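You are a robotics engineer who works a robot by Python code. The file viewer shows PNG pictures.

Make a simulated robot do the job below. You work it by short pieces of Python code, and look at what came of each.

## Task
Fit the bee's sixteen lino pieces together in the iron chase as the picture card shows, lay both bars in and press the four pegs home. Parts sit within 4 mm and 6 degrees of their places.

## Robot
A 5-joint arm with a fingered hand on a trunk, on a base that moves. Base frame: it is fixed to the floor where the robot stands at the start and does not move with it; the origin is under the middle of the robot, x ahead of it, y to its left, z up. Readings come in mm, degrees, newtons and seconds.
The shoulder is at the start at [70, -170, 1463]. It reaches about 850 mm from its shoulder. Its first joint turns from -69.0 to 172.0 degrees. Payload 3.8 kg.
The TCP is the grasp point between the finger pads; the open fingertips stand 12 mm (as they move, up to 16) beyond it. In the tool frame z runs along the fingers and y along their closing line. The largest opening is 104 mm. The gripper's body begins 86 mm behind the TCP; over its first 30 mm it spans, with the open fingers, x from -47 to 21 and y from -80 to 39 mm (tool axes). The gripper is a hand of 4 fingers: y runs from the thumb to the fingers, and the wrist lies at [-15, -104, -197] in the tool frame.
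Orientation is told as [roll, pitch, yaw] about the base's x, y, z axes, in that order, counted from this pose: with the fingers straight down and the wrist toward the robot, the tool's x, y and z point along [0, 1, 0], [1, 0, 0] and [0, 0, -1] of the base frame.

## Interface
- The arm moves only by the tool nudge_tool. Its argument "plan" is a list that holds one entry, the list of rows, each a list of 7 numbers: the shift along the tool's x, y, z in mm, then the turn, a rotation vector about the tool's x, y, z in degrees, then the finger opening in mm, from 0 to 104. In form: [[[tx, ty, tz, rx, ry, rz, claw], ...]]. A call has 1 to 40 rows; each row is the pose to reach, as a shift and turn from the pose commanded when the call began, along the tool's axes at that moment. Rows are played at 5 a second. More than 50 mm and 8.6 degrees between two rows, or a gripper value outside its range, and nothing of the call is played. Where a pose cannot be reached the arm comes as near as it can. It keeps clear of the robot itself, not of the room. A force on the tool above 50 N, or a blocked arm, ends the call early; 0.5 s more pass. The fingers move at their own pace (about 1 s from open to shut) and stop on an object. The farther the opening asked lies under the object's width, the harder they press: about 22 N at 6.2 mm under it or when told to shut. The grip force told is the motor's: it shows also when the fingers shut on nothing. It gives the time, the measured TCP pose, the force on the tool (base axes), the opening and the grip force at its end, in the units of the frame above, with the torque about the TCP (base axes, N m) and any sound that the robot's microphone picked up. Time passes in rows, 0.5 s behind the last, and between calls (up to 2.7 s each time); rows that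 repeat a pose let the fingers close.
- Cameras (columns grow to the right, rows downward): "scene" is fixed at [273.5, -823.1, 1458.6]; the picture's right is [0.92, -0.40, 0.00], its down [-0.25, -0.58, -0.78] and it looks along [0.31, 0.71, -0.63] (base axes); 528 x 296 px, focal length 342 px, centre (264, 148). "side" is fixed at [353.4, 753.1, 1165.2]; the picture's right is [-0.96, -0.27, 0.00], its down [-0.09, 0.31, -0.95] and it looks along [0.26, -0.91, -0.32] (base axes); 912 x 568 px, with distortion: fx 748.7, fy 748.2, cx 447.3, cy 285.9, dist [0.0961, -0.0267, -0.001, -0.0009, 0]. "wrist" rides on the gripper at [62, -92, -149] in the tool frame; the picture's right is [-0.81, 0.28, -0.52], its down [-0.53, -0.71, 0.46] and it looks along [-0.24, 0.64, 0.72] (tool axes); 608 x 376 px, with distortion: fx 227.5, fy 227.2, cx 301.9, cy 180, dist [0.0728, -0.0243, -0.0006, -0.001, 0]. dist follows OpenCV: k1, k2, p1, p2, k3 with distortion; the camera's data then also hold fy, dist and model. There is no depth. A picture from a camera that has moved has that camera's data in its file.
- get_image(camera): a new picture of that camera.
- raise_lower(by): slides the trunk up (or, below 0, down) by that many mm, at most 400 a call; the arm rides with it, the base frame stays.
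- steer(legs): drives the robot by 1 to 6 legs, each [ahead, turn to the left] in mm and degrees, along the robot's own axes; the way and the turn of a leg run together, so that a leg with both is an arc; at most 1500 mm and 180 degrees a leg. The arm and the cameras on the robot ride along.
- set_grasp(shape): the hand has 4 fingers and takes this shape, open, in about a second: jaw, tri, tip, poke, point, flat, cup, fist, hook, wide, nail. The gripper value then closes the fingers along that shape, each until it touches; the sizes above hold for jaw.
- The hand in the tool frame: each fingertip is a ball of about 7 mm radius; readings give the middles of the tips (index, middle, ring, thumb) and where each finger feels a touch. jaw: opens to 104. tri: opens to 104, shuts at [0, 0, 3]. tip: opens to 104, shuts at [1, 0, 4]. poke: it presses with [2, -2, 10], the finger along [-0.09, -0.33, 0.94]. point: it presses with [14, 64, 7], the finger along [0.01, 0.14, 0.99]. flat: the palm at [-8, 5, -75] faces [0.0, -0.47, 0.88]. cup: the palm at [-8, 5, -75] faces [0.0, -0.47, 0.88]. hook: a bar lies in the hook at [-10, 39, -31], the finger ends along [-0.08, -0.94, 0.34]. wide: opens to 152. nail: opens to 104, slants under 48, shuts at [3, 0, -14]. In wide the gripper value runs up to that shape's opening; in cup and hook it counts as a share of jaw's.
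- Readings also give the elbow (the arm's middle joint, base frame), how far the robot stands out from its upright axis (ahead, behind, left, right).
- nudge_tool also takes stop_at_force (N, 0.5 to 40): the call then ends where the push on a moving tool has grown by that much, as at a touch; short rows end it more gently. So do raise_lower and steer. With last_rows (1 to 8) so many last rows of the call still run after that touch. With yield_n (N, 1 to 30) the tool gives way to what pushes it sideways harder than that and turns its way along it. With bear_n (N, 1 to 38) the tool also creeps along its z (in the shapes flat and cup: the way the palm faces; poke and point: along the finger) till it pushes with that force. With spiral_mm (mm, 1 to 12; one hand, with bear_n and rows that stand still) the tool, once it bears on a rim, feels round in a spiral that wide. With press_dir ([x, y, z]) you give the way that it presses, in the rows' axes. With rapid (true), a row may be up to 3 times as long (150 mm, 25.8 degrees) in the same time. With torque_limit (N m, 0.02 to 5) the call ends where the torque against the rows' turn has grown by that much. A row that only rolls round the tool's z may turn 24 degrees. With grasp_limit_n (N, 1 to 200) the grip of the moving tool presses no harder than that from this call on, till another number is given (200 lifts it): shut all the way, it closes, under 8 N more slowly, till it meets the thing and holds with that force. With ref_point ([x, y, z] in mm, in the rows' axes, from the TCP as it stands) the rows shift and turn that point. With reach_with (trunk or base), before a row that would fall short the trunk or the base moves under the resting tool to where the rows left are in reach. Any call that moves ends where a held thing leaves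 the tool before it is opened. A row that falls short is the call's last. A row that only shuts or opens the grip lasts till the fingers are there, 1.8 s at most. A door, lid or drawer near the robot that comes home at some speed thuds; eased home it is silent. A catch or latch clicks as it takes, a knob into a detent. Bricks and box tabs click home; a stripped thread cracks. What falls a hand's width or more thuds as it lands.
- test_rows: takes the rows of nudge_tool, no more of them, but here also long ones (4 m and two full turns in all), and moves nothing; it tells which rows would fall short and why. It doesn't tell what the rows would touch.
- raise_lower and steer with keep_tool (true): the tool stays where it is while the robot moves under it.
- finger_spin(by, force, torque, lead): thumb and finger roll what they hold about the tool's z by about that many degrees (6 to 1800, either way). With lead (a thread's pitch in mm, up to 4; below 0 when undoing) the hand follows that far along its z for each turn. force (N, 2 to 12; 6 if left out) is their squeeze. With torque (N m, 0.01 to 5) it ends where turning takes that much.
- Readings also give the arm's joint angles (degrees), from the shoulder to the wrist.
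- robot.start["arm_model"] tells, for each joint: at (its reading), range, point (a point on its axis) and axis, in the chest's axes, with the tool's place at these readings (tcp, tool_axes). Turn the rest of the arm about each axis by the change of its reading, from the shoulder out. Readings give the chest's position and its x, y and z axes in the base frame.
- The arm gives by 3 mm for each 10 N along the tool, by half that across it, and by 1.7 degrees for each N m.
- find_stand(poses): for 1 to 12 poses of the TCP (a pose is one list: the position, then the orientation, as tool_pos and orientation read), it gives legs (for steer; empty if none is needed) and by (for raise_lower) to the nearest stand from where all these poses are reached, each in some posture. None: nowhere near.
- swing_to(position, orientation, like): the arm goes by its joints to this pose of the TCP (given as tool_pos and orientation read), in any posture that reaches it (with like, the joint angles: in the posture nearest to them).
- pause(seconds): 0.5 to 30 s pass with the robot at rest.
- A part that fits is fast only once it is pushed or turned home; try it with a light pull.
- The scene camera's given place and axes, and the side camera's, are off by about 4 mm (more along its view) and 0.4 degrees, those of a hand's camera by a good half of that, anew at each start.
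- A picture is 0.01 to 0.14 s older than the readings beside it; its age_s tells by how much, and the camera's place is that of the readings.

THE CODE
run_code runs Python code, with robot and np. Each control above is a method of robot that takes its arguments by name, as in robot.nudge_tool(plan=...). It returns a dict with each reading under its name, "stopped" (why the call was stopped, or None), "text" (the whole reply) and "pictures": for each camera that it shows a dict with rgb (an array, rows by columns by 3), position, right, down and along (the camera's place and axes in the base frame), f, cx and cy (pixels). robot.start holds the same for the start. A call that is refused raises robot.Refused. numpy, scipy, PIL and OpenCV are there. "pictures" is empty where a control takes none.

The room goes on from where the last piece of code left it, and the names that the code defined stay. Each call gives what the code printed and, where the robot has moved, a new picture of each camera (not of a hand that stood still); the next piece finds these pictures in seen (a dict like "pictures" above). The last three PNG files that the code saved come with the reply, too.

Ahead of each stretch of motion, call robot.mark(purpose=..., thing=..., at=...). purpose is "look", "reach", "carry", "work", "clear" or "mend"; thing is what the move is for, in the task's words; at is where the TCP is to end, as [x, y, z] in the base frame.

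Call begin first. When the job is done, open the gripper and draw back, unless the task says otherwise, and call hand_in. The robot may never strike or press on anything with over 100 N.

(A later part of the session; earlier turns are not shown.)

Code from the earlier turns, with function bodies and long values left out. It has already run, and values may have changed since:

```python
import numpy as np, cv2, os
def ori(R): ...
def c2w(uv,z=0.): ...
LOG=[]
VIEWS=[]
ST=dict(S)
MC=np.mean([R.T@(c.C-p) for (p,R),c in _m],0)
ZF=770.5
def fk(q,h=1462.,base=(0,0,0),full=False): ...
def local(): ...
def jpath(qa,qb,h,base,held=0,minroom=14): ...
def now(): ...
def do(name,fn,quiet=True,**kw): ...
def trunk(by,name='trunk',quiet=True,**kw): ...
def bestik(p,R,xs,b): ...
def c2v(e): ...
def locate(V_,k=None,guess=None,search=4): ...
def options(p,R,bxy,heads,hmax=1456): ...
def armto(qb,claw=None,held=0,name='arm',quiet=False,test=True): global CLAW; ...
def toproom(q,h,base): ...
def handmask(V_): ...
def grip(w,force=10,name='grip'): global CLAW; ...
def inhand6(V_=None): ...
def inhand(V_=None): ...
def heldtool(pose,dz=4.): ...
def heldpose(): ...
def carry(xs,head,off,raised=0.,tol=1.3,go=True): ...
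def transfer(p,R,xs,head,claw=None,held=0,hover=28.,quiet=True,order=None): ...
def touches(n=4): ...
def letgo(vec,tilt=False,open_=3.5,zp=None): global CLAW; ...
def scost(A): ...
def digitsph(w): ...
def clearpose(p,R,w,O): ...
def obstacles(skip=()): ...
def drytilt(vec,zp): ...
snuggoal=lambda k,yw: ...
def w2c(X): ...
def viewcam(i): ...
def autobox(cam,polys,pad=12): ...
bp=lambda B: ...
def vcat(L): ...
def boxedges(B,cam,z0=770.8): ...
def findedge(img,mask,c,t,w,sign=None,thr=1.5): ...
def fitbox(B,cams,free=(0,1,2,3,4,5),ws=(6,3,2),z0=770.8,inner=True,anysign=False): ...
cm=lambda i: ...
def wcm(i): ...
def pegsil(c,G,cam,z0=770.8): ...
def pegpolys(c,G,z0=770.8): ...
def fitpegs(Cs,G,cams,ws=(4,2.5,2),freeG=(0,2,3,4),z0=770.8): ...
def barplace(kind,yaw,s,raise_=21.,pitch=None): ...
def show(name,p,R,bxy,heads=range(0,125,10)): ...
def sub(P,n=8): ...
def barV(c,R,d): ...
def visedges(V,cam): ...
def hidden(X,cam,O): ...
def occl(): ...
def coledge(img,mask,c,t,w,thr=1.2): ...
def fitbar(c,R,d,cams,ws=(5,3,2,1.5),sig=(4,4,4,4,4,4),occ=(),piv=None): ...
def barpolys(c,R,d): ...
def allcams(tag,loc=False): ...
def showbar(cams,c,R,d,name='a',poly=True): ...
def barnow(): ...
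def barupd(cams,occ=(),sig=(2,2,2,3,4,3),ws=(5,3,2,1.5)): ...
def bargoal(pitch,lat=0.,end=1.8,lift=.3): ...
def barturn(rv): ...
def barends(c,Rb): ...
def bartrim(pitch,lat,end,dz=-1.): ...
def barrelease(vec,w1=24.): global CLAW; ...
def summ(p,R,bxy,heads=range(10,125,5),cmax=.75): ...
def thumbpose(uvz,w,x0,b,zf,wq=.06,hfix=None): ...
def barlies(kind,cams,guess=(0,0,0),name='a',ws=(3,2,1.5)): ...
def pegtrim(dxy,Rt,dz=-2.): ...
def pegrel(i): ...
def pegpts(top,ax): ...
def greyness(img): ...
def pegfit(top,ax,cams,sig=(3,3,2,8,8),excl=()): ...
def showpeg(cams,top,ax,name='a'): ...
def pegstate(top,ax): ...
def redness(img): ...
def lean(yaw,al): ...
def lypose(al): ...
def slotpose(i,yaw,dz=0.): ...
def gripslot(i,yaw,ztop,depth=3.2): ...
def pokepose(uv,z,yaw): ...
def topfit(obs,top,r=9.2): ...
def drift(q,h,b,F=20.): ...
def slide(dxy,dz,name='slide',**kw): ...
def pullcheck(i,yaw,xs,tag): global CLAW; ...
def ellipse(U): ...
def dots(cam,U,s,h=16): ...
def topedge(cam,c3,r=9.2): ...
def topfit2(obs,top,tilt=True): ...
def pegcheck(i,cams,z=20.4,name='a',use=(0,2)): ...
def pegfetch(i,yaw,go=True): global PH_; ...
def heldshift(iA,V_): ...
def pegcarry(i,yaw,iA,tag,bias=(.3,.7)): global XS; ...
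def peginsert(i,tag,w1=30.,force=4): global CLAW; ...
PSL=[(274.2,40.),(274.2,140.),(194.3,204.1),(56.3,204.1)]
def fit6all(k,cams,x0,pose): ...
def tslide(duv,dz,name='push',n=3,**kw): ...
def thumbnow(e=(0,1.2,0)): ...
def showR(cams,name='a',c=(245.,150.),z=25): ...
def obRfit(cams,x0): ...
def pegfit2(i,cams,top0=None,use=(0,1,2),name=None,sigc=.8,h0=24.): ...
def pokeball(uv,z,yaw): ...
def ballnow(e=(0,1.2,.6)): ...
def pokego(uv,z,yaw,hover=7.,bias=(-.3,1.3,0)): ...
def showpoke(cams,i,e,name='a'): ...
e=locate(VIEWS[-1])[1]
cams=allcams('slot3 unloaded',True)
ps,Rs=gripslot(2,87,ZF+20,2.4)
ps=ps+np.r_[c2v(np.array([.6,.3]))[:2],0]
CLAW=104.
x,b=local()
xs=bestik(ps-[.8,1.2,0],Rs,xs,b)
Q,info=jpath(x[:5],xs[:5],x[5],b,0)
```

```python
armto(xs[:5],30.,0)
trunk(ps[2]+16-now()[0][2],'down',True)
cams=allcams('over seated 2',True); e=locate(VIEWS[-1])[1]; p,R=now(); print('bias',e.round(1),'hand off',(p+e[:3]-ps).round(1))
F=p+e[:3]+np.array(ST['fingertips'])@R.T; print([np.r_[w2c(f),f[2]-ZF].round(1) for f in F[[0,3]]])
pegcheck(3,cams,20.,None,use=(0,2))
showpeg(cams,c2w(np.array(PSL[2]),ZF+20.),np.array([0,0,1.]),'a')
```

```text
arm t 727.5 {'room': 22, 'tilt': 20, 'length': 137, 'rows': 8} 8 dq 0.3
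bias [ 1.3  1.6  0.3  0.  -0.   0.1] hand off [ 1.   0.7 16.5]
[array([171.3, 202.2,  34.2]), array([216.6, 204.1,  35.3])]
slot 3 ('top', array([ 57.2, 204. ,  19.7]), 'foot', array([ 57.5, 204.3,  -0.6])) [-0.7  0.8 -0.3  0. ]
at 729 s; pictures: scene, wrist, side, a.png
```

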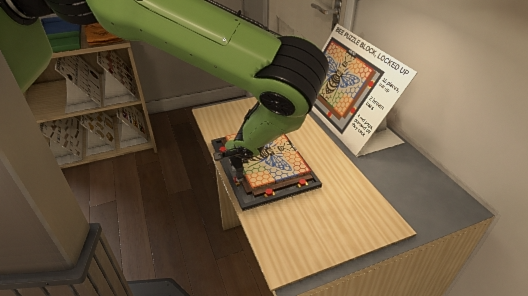

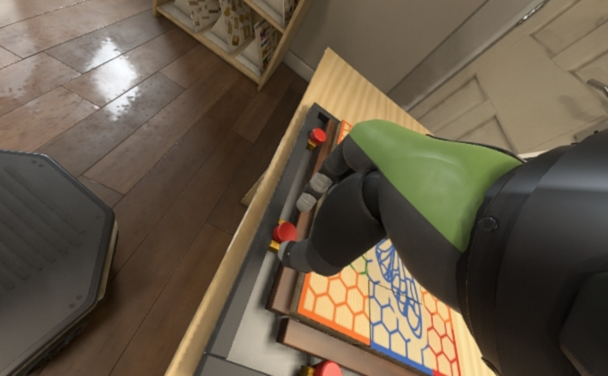

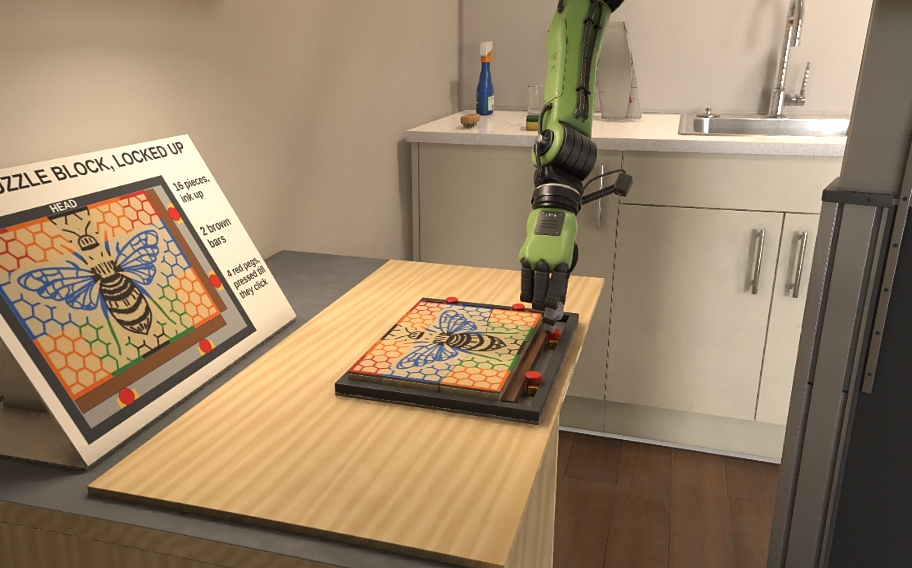

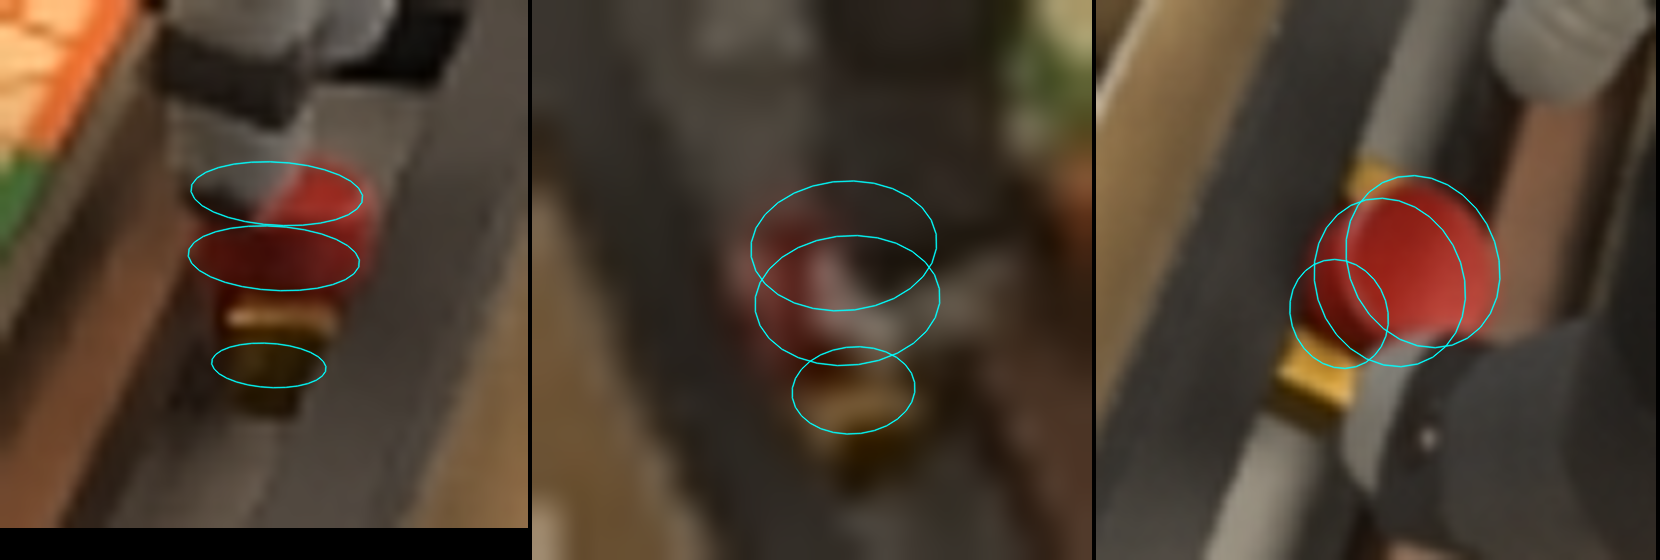

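```python
def pull(i,ps,e,tag):
    global CLAW
    p,R=now(); trunk(ps[2]-p[2]-.8*e[2],'onto',False,stop_at_force=3); assert not ST['stopped']
    grip(18,8); print(ST.get('touch')); z0=now()[0][2]; F0=np.array(ST['wrist_force'])
    robot.mark(purpose='work',thing='try the %s red peg with a light pull'%tag,at=(now()[0]+[0,0,2]).round().tolist())
    trunk(4,'pull',False,stop_at_force=3); print('rose',round(now()[0][2]-z0,1),ST.get('touch'))
pull(2,ps,e,'lower right')
cams=allcams('pulled 2',True); showpeg(cams,c2w(np.array(PSL[2]),ZF+20.),np.array([0,0,1.]),'a')
```

```text
onto t 730.4 p [ 473.3 -163.2  795.8] o [ 0.   0.  87.1] F [0.4, 0.2, 0.3] w 30.9 0.0 res [1.5 0.5 0. ]  
grip t 731.9 p [ 472.8 -163.5  795.7] o [-0.1  0.1 87.1] F [1.0, -0.2, 3.0] w 14.6 7.9 res [ 0.5 -0.4  0.5]  
[[0.3, 10.4, 5.6], None, None, [1.1, -11.2, 3.2]]
pull t 732.9 p [ 472.9 -163.9  796.1] o [-0.1  0.  87.2] F [-1.0, -0.7, 0.2] w 14.5 7.7 res [ 0.4 -0.8 -0.3] STOP the force on the tool changed by as much as was asked; the commanded pose is now the measured one 
rose 0.4 [[0.7, 9.4, 3.6], None, None, [0.7, -9.3, 2.1]]
at 733 s; pictures: scene, wrist, side, a.png
```

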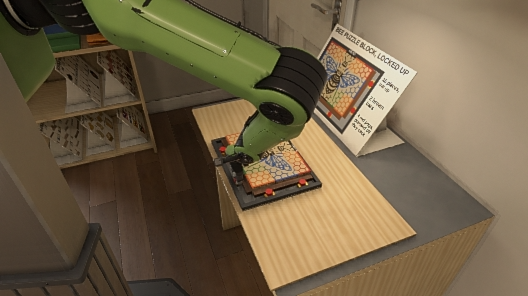

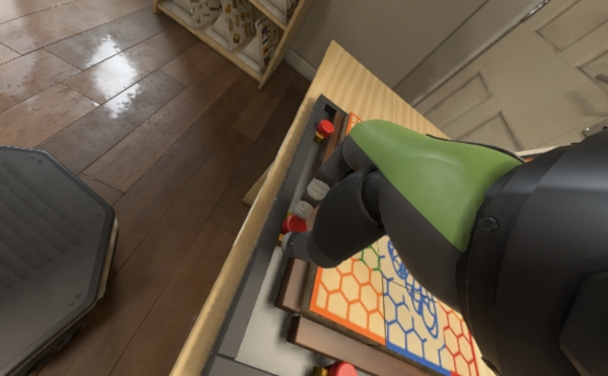

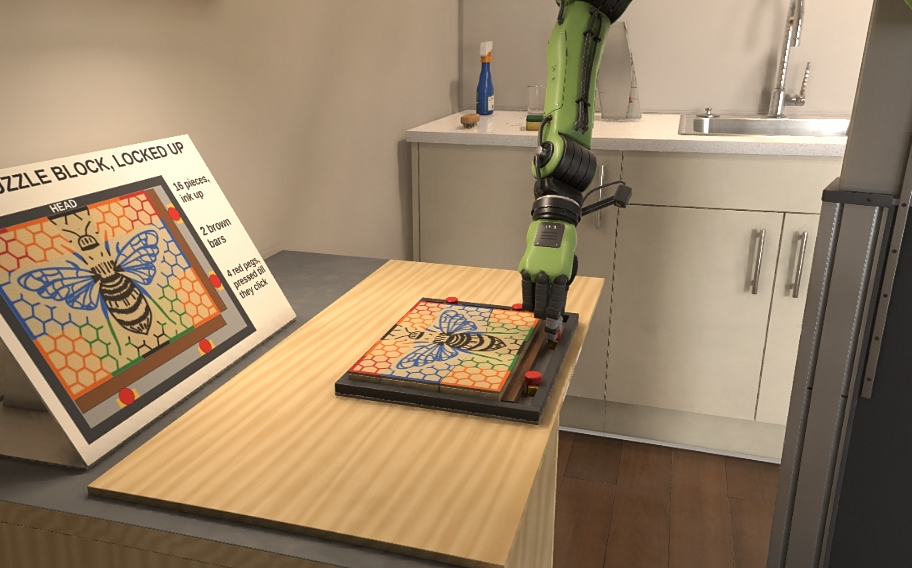

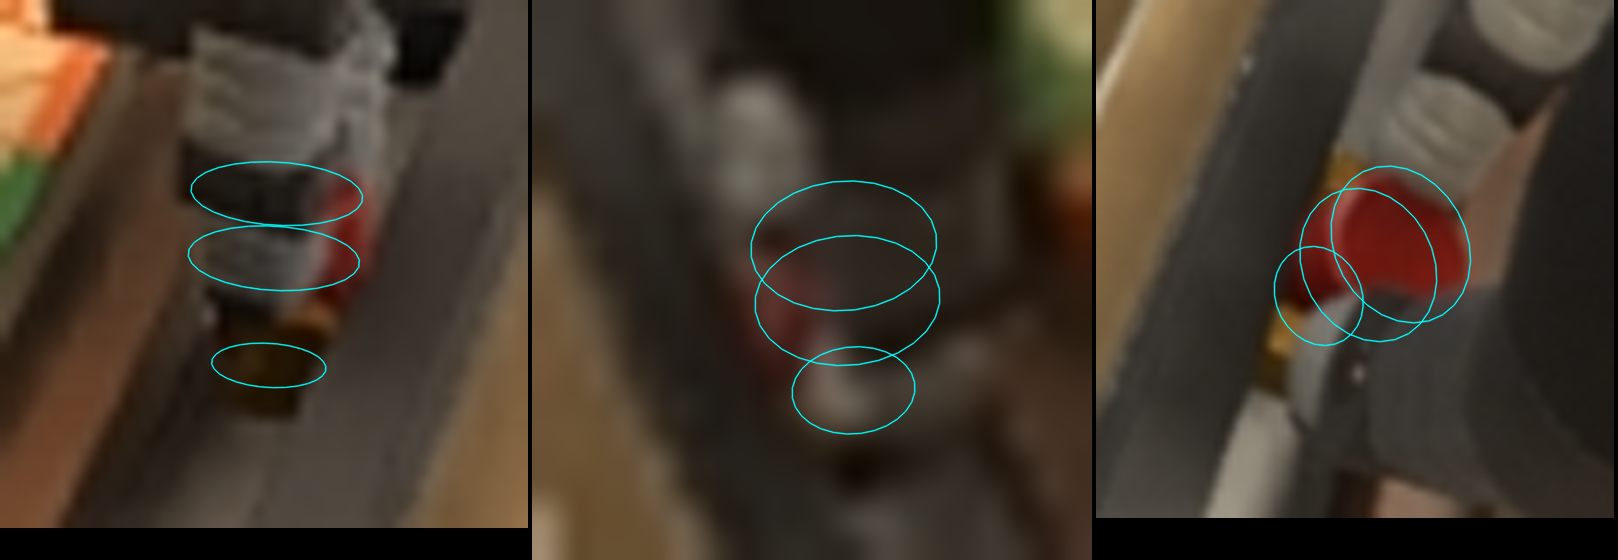

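```python
z0=now()[0][2]; trunk(2.2,'pull',False,stop_at_force=6); print('rose',round(now()[0][2]-z0,1),ST.get('touch'))
cams=allcams('pulled 2b',True); showpeg(cams,c2w(np.array(PSL[2]),ZF+20.),np.array([0,0,1.]),'a')
```

```text
pull t 733.6 p [ 472.5 -164.2  798. ] o [-0.   0.1 87.2] F [-1.3, 0.9, -4.3] w 14.6 7.9 res [-0.6 -0.2 -0.6]  
rose 1.9 [[0.0, 9.6, 4.5], None, None, [1.2, -9.4, 3.8]]
at 734 s; pictures: scene, wrist, side, a.png
```

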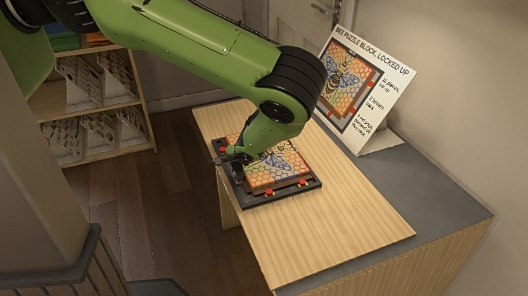

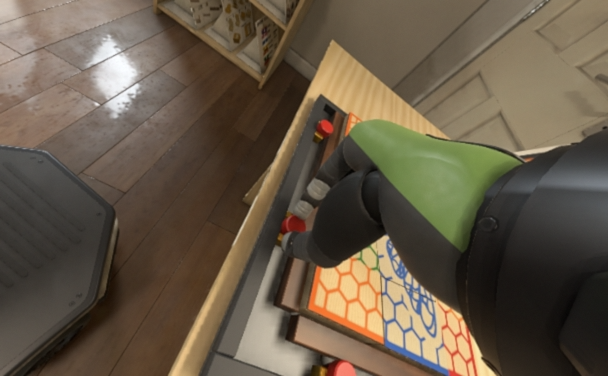

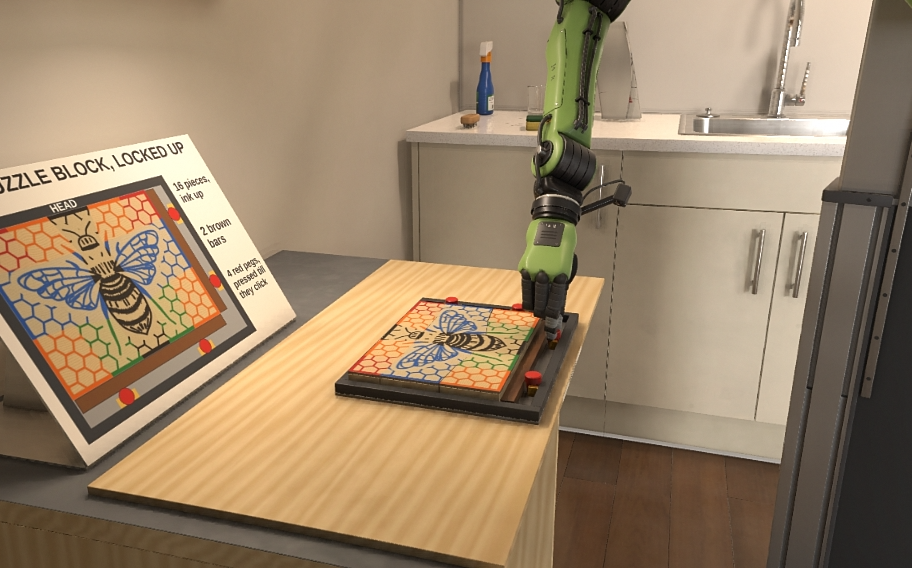

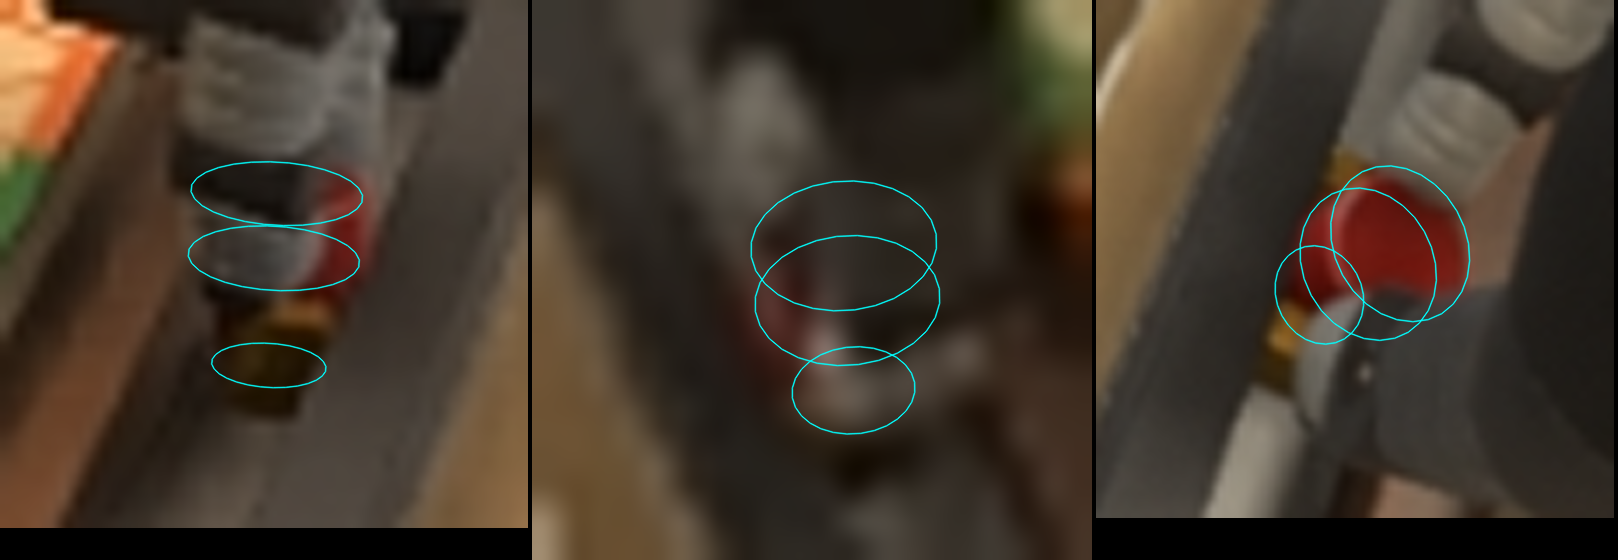

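```python
robot.mark(purpose='clear',thing='let go of the peg',at=now()[0].round().tolist())
do('release',robot.nudge_tool,False,plan=[[[0,0,0,0,0,0,c_] for c_ in(20,25,30)]]); CLAW=30.
print(ST.get('touch'))
ps,Rs=gripslot(1,0,ZF+20,2.4); x,b=local(); print(x.round(1),b.round(1))
for hd in (53,55,57):
    xs=options(ps,Rs,b[:2],[hd],1480)[0]; bh=np.r_[b[:2],hd]; hT=x[5]+848-now()[0][2]
    Q,info=jpath(x[:5],xs[:5],hT,bh,0); print(hd,xs.round(1),info,[round(fk(q,hT,bh)[0][2]) for q in Q],round(toproom(xs[:5],hT,bh)))
    p_,R_,ps_,_=fk(xs[:5],xs[5],bh,True); print(ps_.round(),(p_+R_@MC).round())
```

```text
release t 735.6 p [ 472.6 -164.5  797.7] o [-0.1  0.  87. ] F [0.0, -0.7, 1.0] w 29.6 0.1 res [-0.4  0.2 -0.2]  
None
[ -58.9   61.6  106.3   -6.1   49.  1331.2] [  44.9 -245.3   71.9]
53 [ -34.1   46.4  124.4  -76.    84.8 1267.    53.     0.3] {'room': 36, 'tilt': 3, 'length': 111, 'rows': 13} [849, 852, 856, 860, 866, 871, 878, 884, 890, 897, 903, 908, 911] 293
[[ 167. -250. 1267.]
 [ 222. -291. 1267.]
 [ 354. -525. 1057.]
 [ 432. -258.  993.]
 [ 465. -258.  949.]] [ 445. -182.  945.]
55 [ -37.4   49.2  124.1  -74.7   90.1 1270.1   55.     0.3] {'room': 36, 'tilt': 4, 'length': 99, 'rows': 13} [849, 851, 855, 860, 865, 871, 876, 882, 888, 895, 901, 905, 907] 293
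[[ 167. -245. 1270.]
 [ 224. -285. 1270.]
 [ 371. -524. 1076.]
 [ 432. -258.  993.]
 [ 465. -258.  949.]] [ 445. -182.  945.]
57 [ -40.9   52.3  124.1  -73.7   95.8 1271.9   57.     0.4] {'room': 36, 'tilt': 5, 'length': 91, 'rows': 13} [849, 851, 855, 860, 864, 870, 876, 881, 887, 893, 899, 904, 906] 293
[[ 167. -241. 1272.]
 [ 225. -279. 1272.]
 [ 389. -520. 1096.]
 [ 432. -258.  993.]
 [ 465. -258.  949.]] [ 445. -182.  945.]
at 736 s; pictures: scene, wrist, side
```

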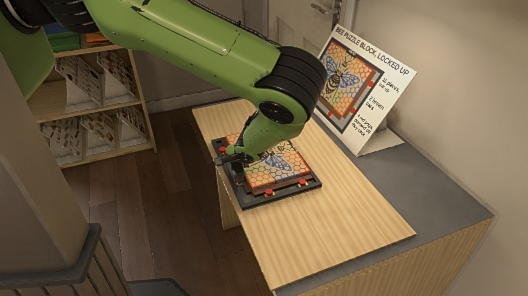

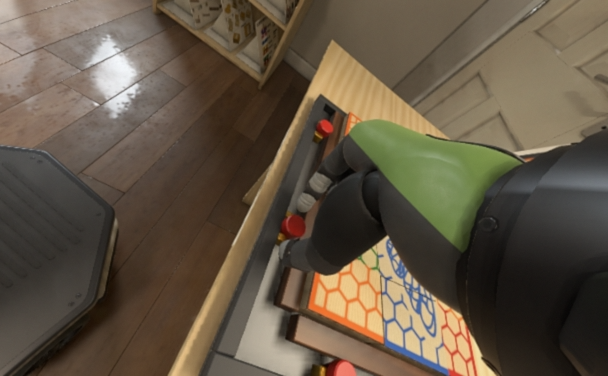

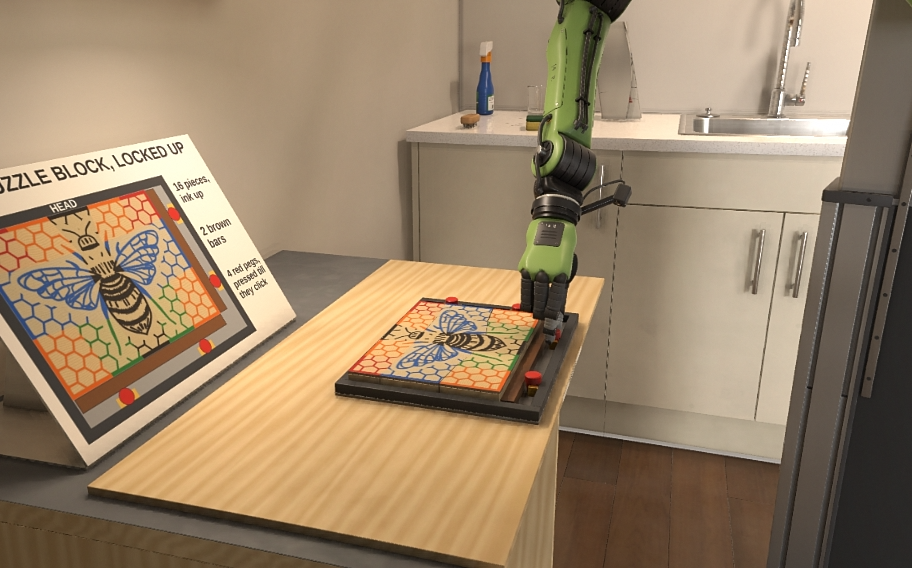

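```python
for d in LOG:
    if 612<d['t']<623 and d['name']: print(d['name'],d['t'],d['tool_pos'],d['wrist_force'],d['gripper_width'],d['stopped'],d.get('heard'))
print(sorted(set((round(d['robot x, y, heading'][0]),round(d['robot x, y, heading'][1]),round(d['robot x, y, heading'][2])) for d in LOG if d['name']=='turn'),key=lambda a:a[2]))
```

```text
down 613.0 [476.3, -23.9, 820.9] [0.7, 0.1, -0.1] 31.3 None None
onto 615.1 [476.5, -23.7, 795.8] [-0.1, 0.4, -0.2] 31.3 None None
grip 616.6 [477.1, -23.6, 796.0] [0.1, 2.6, 0.9] 12.4 None None
slide 617.7 [477.1, -24.1, 797.2] [-0.4, 6.1, 0.0] 11.8 None None
pull 618.8 [476.1, -26.4, 798.1] [-1.0, 3.3, 1.1] 12.3 the force on the tool changed by as much as was asked; the commanded pose is now the measured one None
release 620.0 [476.7, -26.5, 798.5] [0.0, 0.2, -0.2] 34.3 None None
up 621.9 [475.4, -27.2, 925.5] [-0.3, -0.4, 0.1] 33.4 None None
Traceback (most recent call last):
  File "code241", line 3, in <module>
    print(sorted(set((round(d['robot x, y, heading'][0]),round(d['robot x, y, heading'][1]),round(d['robot x, y, heading'][2])) for d in LOG if d['name']=='turn'),key=lambda a:a[2]))
                 ~~~^^^^^^^^^^^^^^^^^^^^^^^^^^^^^^^^^^^^^^^^^^^^^^^^^^^^^^^^^^^^^^^^^^^^^^^^^^^^^^^^^^^^^^^^^^^^^^^^^^^^^^^^^^^^^^^^^^^^^^^^^^^^^^^^^^^^^^^^^^^^^^
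  File "code241", line 3, in <genexpr>
    print(sorted(set((round(d['robot x, y, heading'][0]),round(d['robot x, y, heading'][1]),round(d['robot x, y, heading'][2])) for d in LOG if d['name']=='turn'),key=lambda a:a[2]))
                                                                                                                                                ~^^^^^^^^
KeyError: 'name'
at 736 s; pictures: none, as the robot has not moved
```

```python
x,b=local()
for yw in (80,84,87,89,93):
    ps,Rs=gripslot(3,yw,ZF+20,2.4); o=options(ps,Rs,b[:2],[b[2]],1480)
    if len(o):
        hT=x[5]+30; Q,info=jpath(x[:5],o[0][:5],hT,b,0); print(yw,o[0].round(1),info,[round(fk(q,hT,b)[0][2]) for q in Q])
    else: print(yw,None)
print(sorted(set(tuple(np.round(d['robot x, y, heading']).astype(int).tolist()) for d in LOG if d.get('name')=='turn'),key=lambda a:a[2]))
```

```text
80 [ -53.1   92.1  124.9  -30.    85.7 1211.9   71.9    0.3] {'room': 16, 'tilt': 1, 'length': 184, 'rows': 8} [835, 848, 866, 884, 903, 922, 938, 945]
84 [ -53.3   92.4  123.3  -26.1   82.7 1214.8   71.9    0.3] {'room': 16, 'tilt': 1, 'length': 182, 'rows': 8} [834, 848, 865, 883, 901, 920, 935, 942]
87 [ -53.5   92.7  122.1  -23.1   80.6 1216.6   71.9    0.3] {'room': 16, 'tilt': 1, 'length': 181, 'rows': 8} [834, 848, 865, 883, 900, 919, 933, 941]
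89 [ -53.7   93.1  121.4  -21.2   79.3 1217.6   71.9    0.3] {'room': 16, 'tilt': 1, 'length': 180, 'rows': 8} [834, 848, 865, 882, 900, 918, 932, 940]
93 [ -54.    93.9  119.9  -17.4   76.9 1219.1   71.9    0.2] {'room': 16, 'tilt': 1, 'length': 179, 'rows': 8} [834, 848, 865, 882, 899, 917, 931, 938]
[(71, -163, 22), (73, -168, 22), (74, -165, 28), (75, -165, 32), (75, -164, 34), (69, -164, 36), (78, -168, 40), (77, -166, 48), (42, -246, 50), (76, -162, 52), (76, -169, 52), (69, -167, 56), (76, -165, 60), (72, -163, 60), (71, -169, 60), (74, -165, 64), (72, -164, 68), (42, -246, 72), (72, -167, 74), (73, -164, 76), (74, -169, 80), (75, -165, 80), (76, -165, 82), (72, -166, 88), (74, -167, 90), (76, -164, 90)]
at 736 s; pictures: none, as the robot has not moved
```

```python
ps,Rs=gripslot(3,87,ZF+20,2.4); ps=ps+np.r_[c2v(np.array([.8,0.]))[:2],0]
robot.mark(purpose='reach',thing='the lower left red peg, for a light pull',at=ps.round().tolist())
x,b=local(); xs=options(ps,Rs,b[:2],[b[2]],1480)[0]; xs=bestik(ps-[1.4,1.6,0],Rs,xs,b)
trunk(30,'up',True,) ; armto(xs[:5],None,0); trunk(ps[2]+16-now()[0][2],'down',True)
cams=allcams('over seated 3',True); e=locate(VIEWS[-1])[1]; p,R=now(); print('bias',e.round(1),'hand off',(p+e[:3]-ps).round(1))
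F=p+e[:3]+np.array(ST['fingertips'])@R.T; print([np.r_[w2c(f),f[2]-ZF].round(1) for f in F[[0,3]]])
showpeg(cams,c2w(np.array(PSL[3]),ZF+20.),np.array([0,0,1.]),'a')
```

```text
arm t 738.8 {'room': 16, 'tilt': 1, 'length': 179, 'rows': 8} 8 dq 0.1
bias [ 1.2  0.8  0.3  0.  -0.   0.1] hand off [ 0.3  0.8 17. ]
[array([ 32.9, 204.1,  33.9]), array([ 78.9, 204.6,  35.6])]
at 741 s; pictures: scene, wrist, side, a.png
```

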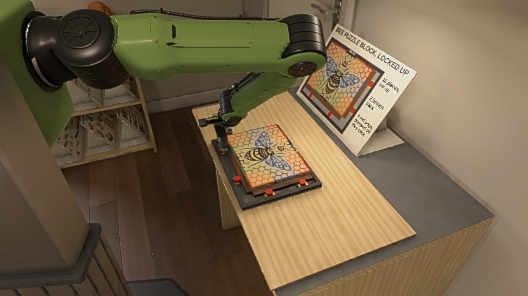

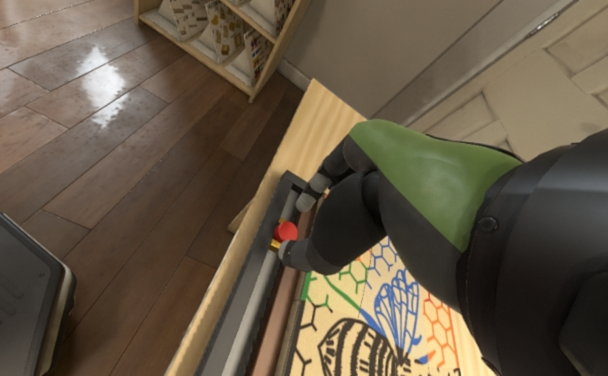

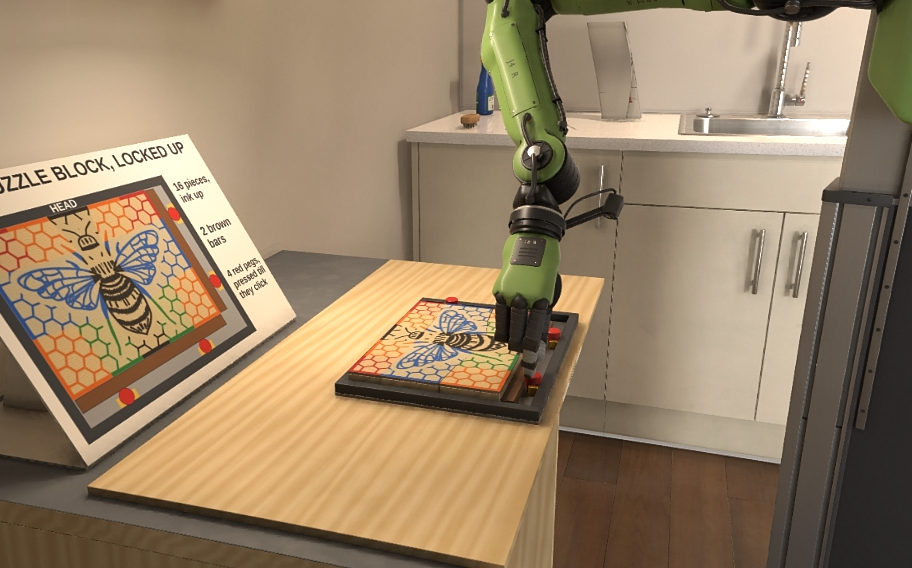

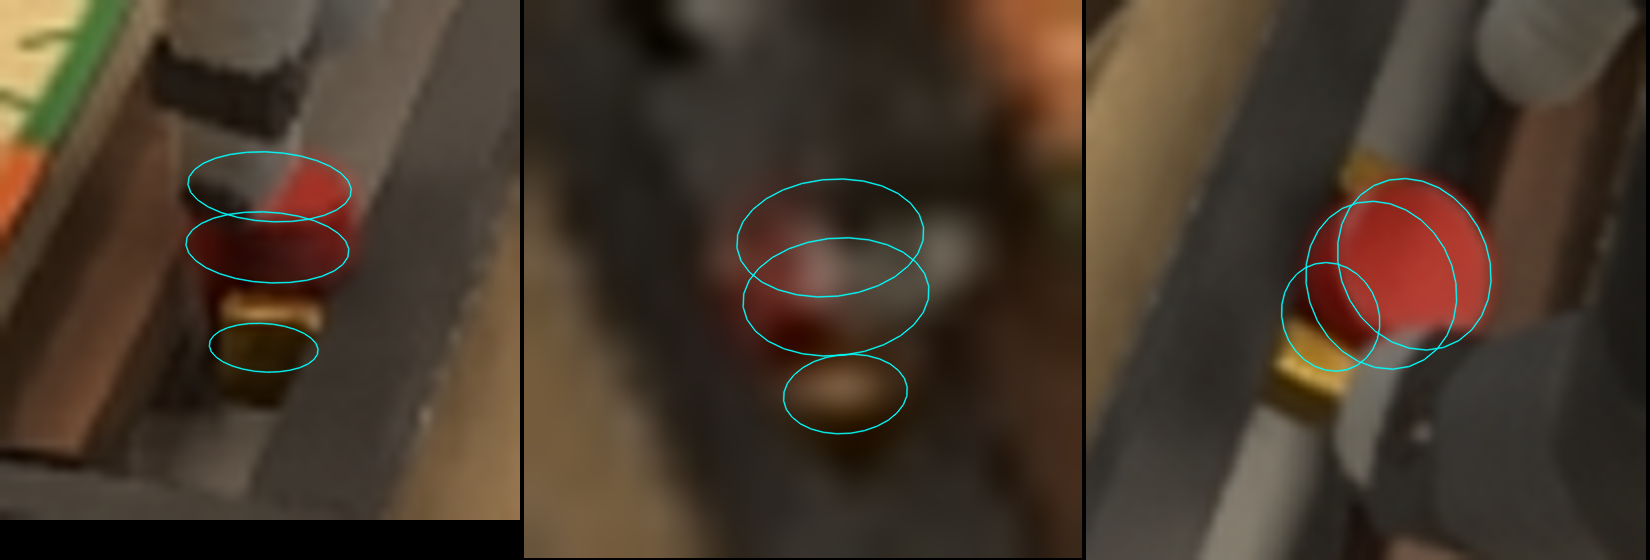

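```python
def pull(i,ps,e,tag):
    global CLAW
    p,R=now(); trunk(ps[2]-p[2]-.8*e[2],'onto',False,stop_at_force=3); assert not ST['stopped']
    grip(18,8); print(ST.get('touch')); z0=now()[0][2]; F0=np.array(ST['wrist_force'])
    robot.mark(purpose='work',thing='try the %s red peg with a light pull'%tag,at=(now()[0]+[0,0,2]).round().tolist())
    trunk(float(np.clip((F0[2]+4)/2.05,1.8,3.6)),'pull',False,stop_at_force=10); print('rose',round(now()[0][2]-z0,1),ST.get('touch'))
    cams=allcams('pulled %d'%i,True); showpeg(cams,c2w(np.array(PSL[i]),ZF+20.),np.array([0,0,1.]),'a'); return cams
cams=pull(3,ps,e,'lower left')
```

```text
onto t 742.4 p [474.8 -24.6 794.8] o [-0.  -0.1 87.1] F [0.3, 0.1, 0.7] w 29.8 0.0 res [ 0.2 -0.3 -1. ]  
grip t 743.5 p [474.8 -23.2 795.3] o [-0.  -0.2 87.1] F [0.3, 1.2, 3.6] w 11.6 7.9 res [ 0.4  0.8 -0.7]  
[[-0.2, 11.4, 8.4], None, None, [1.0, -9.5, 2.2]]
pull t 744.5 p [475.  -24.9 797. ] o [ 0.  -0.1 87.1] F [-1.3, 0.2, -5.6] w 11.4 7.8 res [ 0.8  0.6 -1.2]  
rose 1.7 [[0.2, 10.5, 5.1], None, None, [0.7, -8.7, 2.5]]
at 745 s; pictures: scene, wrist, side, a.png
```

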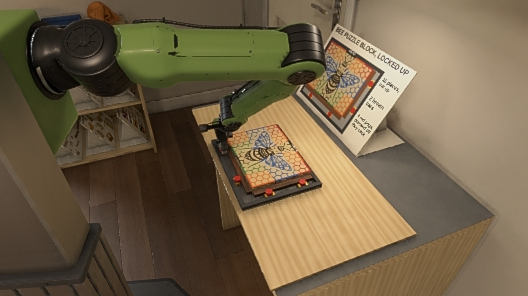

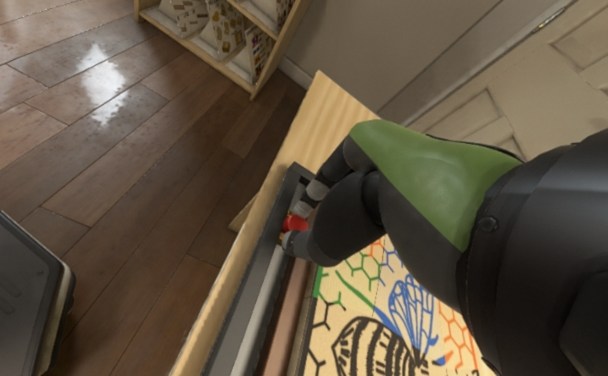

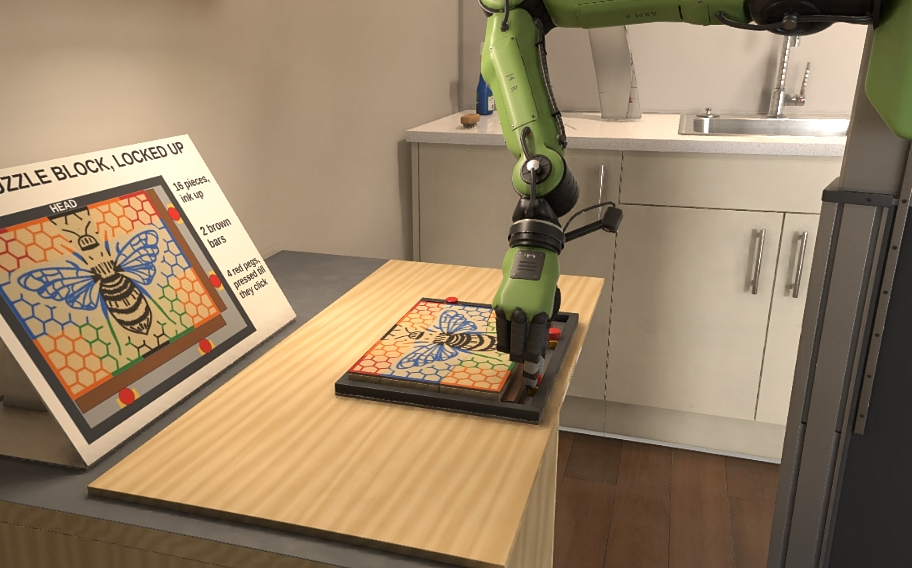

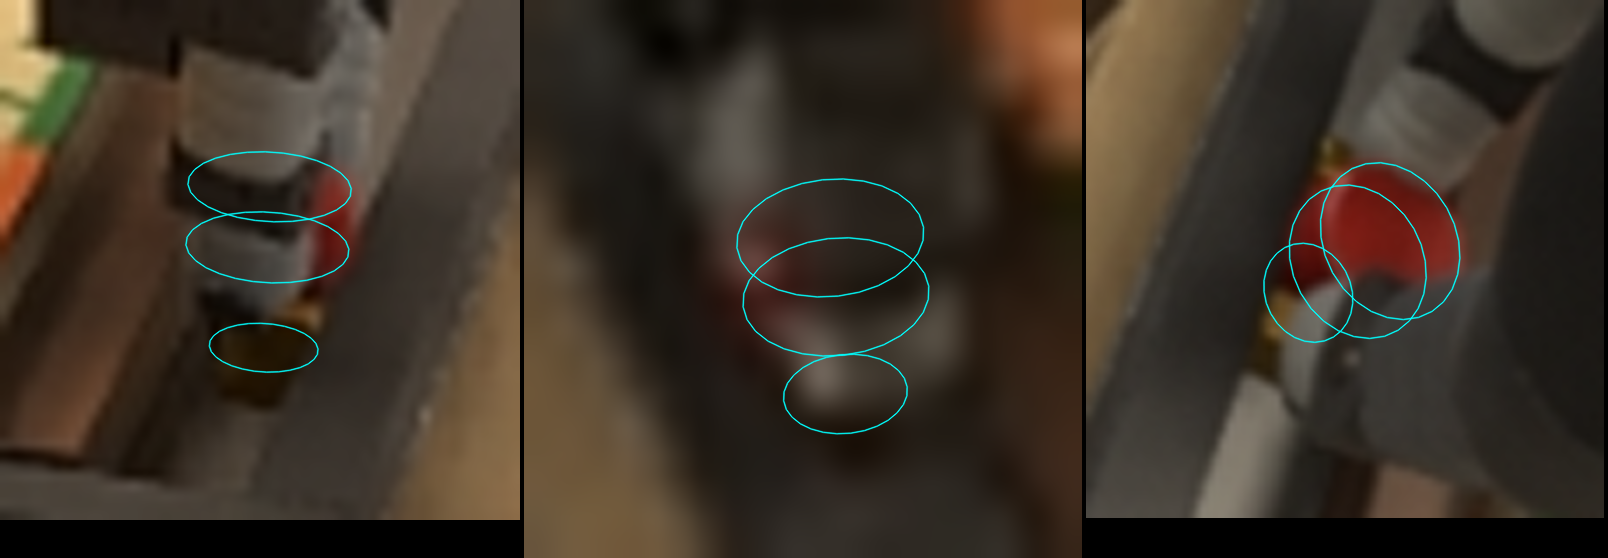

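```python
robot.mark(purpose='clear',thing='let go of the peg',at=now()[0].round().tolist())
do('release',robot.nudge_tool,False,plan=[[[0,0,0,0,0,0,c_] for c_ in(20,25,30)]]); CLAW=30.
assert not ST.get('touch')
ps,Rs=gripslot(1,0,ZF+20,2.4); ps=ps+np.r_[c2v(np.array([.5,.4]))[:2],0]; x,b=local()
robot.mark(purpose='reach',thing='the near right red peg, for a light pull',at=ps.round().tolist())
xs=options(ps,Rs,b[:2],[54],1480)[0]; print(xs.round(1))
transfer(ps-[.3,1.2,0],Rs,xs,54,hover=17.)
cams=allcams('over seated 1',True); e=locate(VIEWS[-1])[1]; p,R=now(); print('bias',e.round(1),'hand off',(p+e[:3]-ps).round(1),ori(R).round(1))
F=p+e[:3]+np.array(ST['fingertips'])@R.T; print([np.r_[w2c(f),f[2]-ZF].round(1) for f in F[[0,3]]])
for i in (2,3): pegcheck(i,cams,20.,None,use=(0,1))
showpeg(cams,c2w(np.array(PSL[1]),ZF+20.),np.array([0,0,1.]),'a')
```

```text
release t 746.7 p [475.7 -24.8 796.9] o [ 0.1 -0.1 87.2] F [0.1, -0.3, -0.7] w 29.6 0.0 res [-0.1 -0.2 -0.8]  
[ -35.8   47.8  124.6  -75.7   87.4 1267.4   54.     0.3]
arm t 753.4 {'room': 36, 'tilt': 3, 'length': 92, 'rows': 13} 13 dq 0.4
bias [-0.1  2.   1.2  0.  -0.1  0. ] hand off [-0.6 -0.2 18. ] [-0.1 -0.1  0.1]
[array([273.7, 118.8,  36. ]), array([275.5, 163.1,  35.7])]
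slot 2 ('top', array([199.3, 203.2,  18.4]), 'foot', array([201.4, 203.8,  -1.8])) [-6.1  2.  -0.6  0.4]
slot 3 ('top', array([ 59.7, 203.3,  18.6]), 'foot', array([ 60.4, 204. ,  -1.7])) [-2.1  2.1 -0.4  0.7]
at 754 s; pictures: scene, wrist, side, a.png
```

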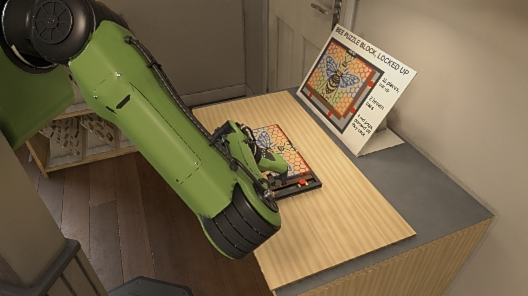

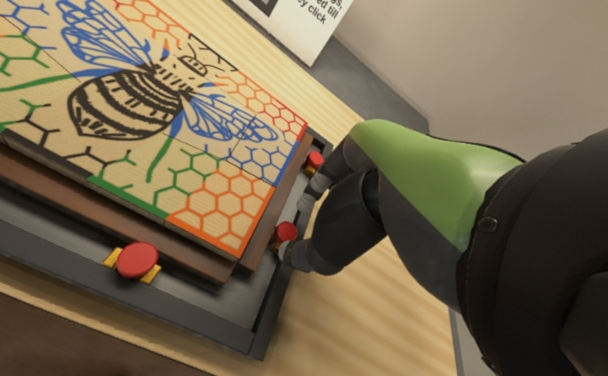

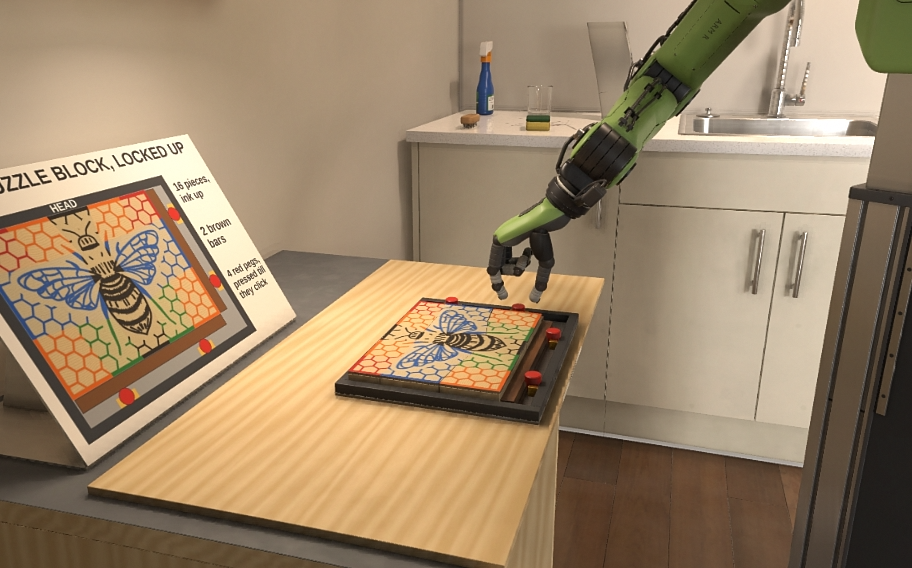

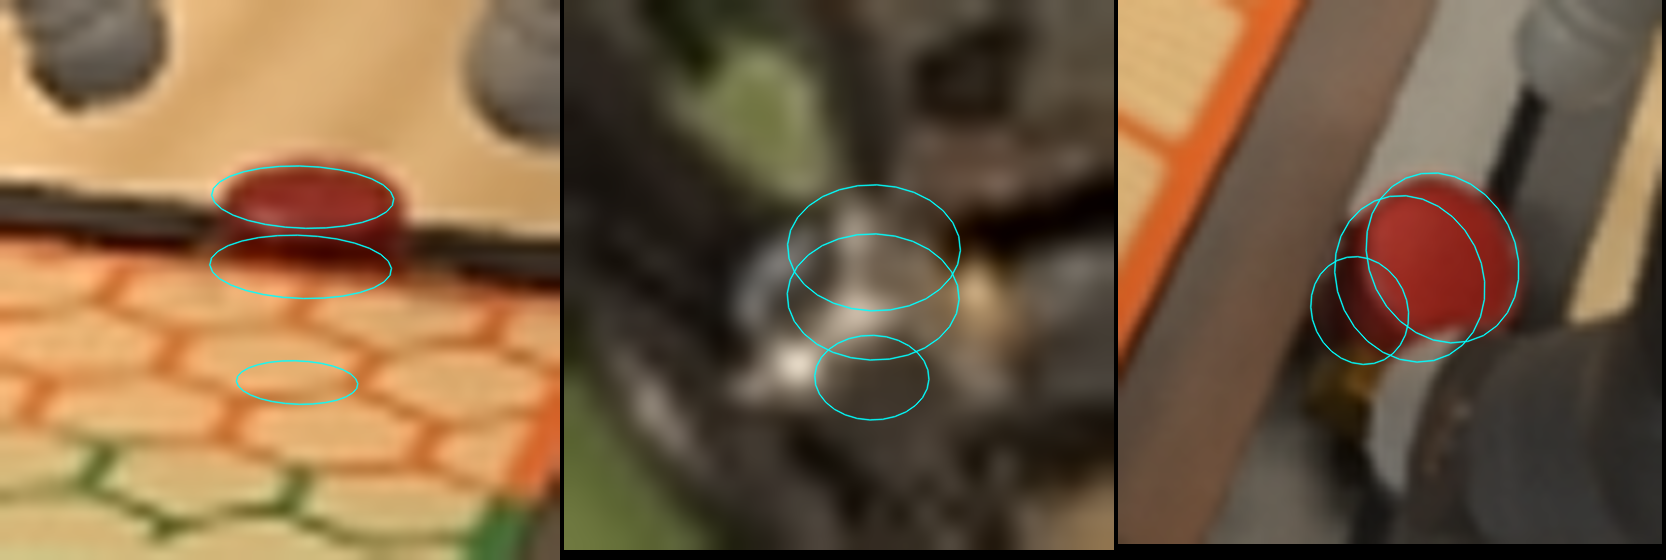

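```python
pegcheck(2,cams,20.,None,use=(0,2))
cams=pull(1,ps,e,'near right')
```

```text
slot 2 ('top', array([195.1, 203.7,  20.1]), 'foot', array([197.1, 204.6,  -0.1])) [-5.5  2.6 -0.6 -0.2]
onto t 756.2 p [ 535.9 -245.5  793.9] o [0.  0.1 0.2] F [-0.1, 0.5, 0.3] w 29.6 0.1 res [ 0.2 -0.8  1.3]  
grip t 757.4 p [ 535.9 -245.8  794.4] o [ 0.  -0.   0.2] F [-0.5, -0.6, -0.5] w 14.3 7.6 res [ 0.5 -0.4  1.2]  
[[0.6, 10.1, 4.6], None, None, [0.4, -9.9, 3.1]]
pull t 758.3 p [ 535.8 -245.6  795.9] o [-0.   0.1  0.2] F [-1.7, 0.2, -3.5] w 14.2 7.6 res [-1.1 -1.  -1.4]  
rose 1.4 [[0.8, 8.1, 4.0], None, None, [0.2, -10.3, 3.8]]
at 758 s; pictures: scene, wrist, side, a.png
```

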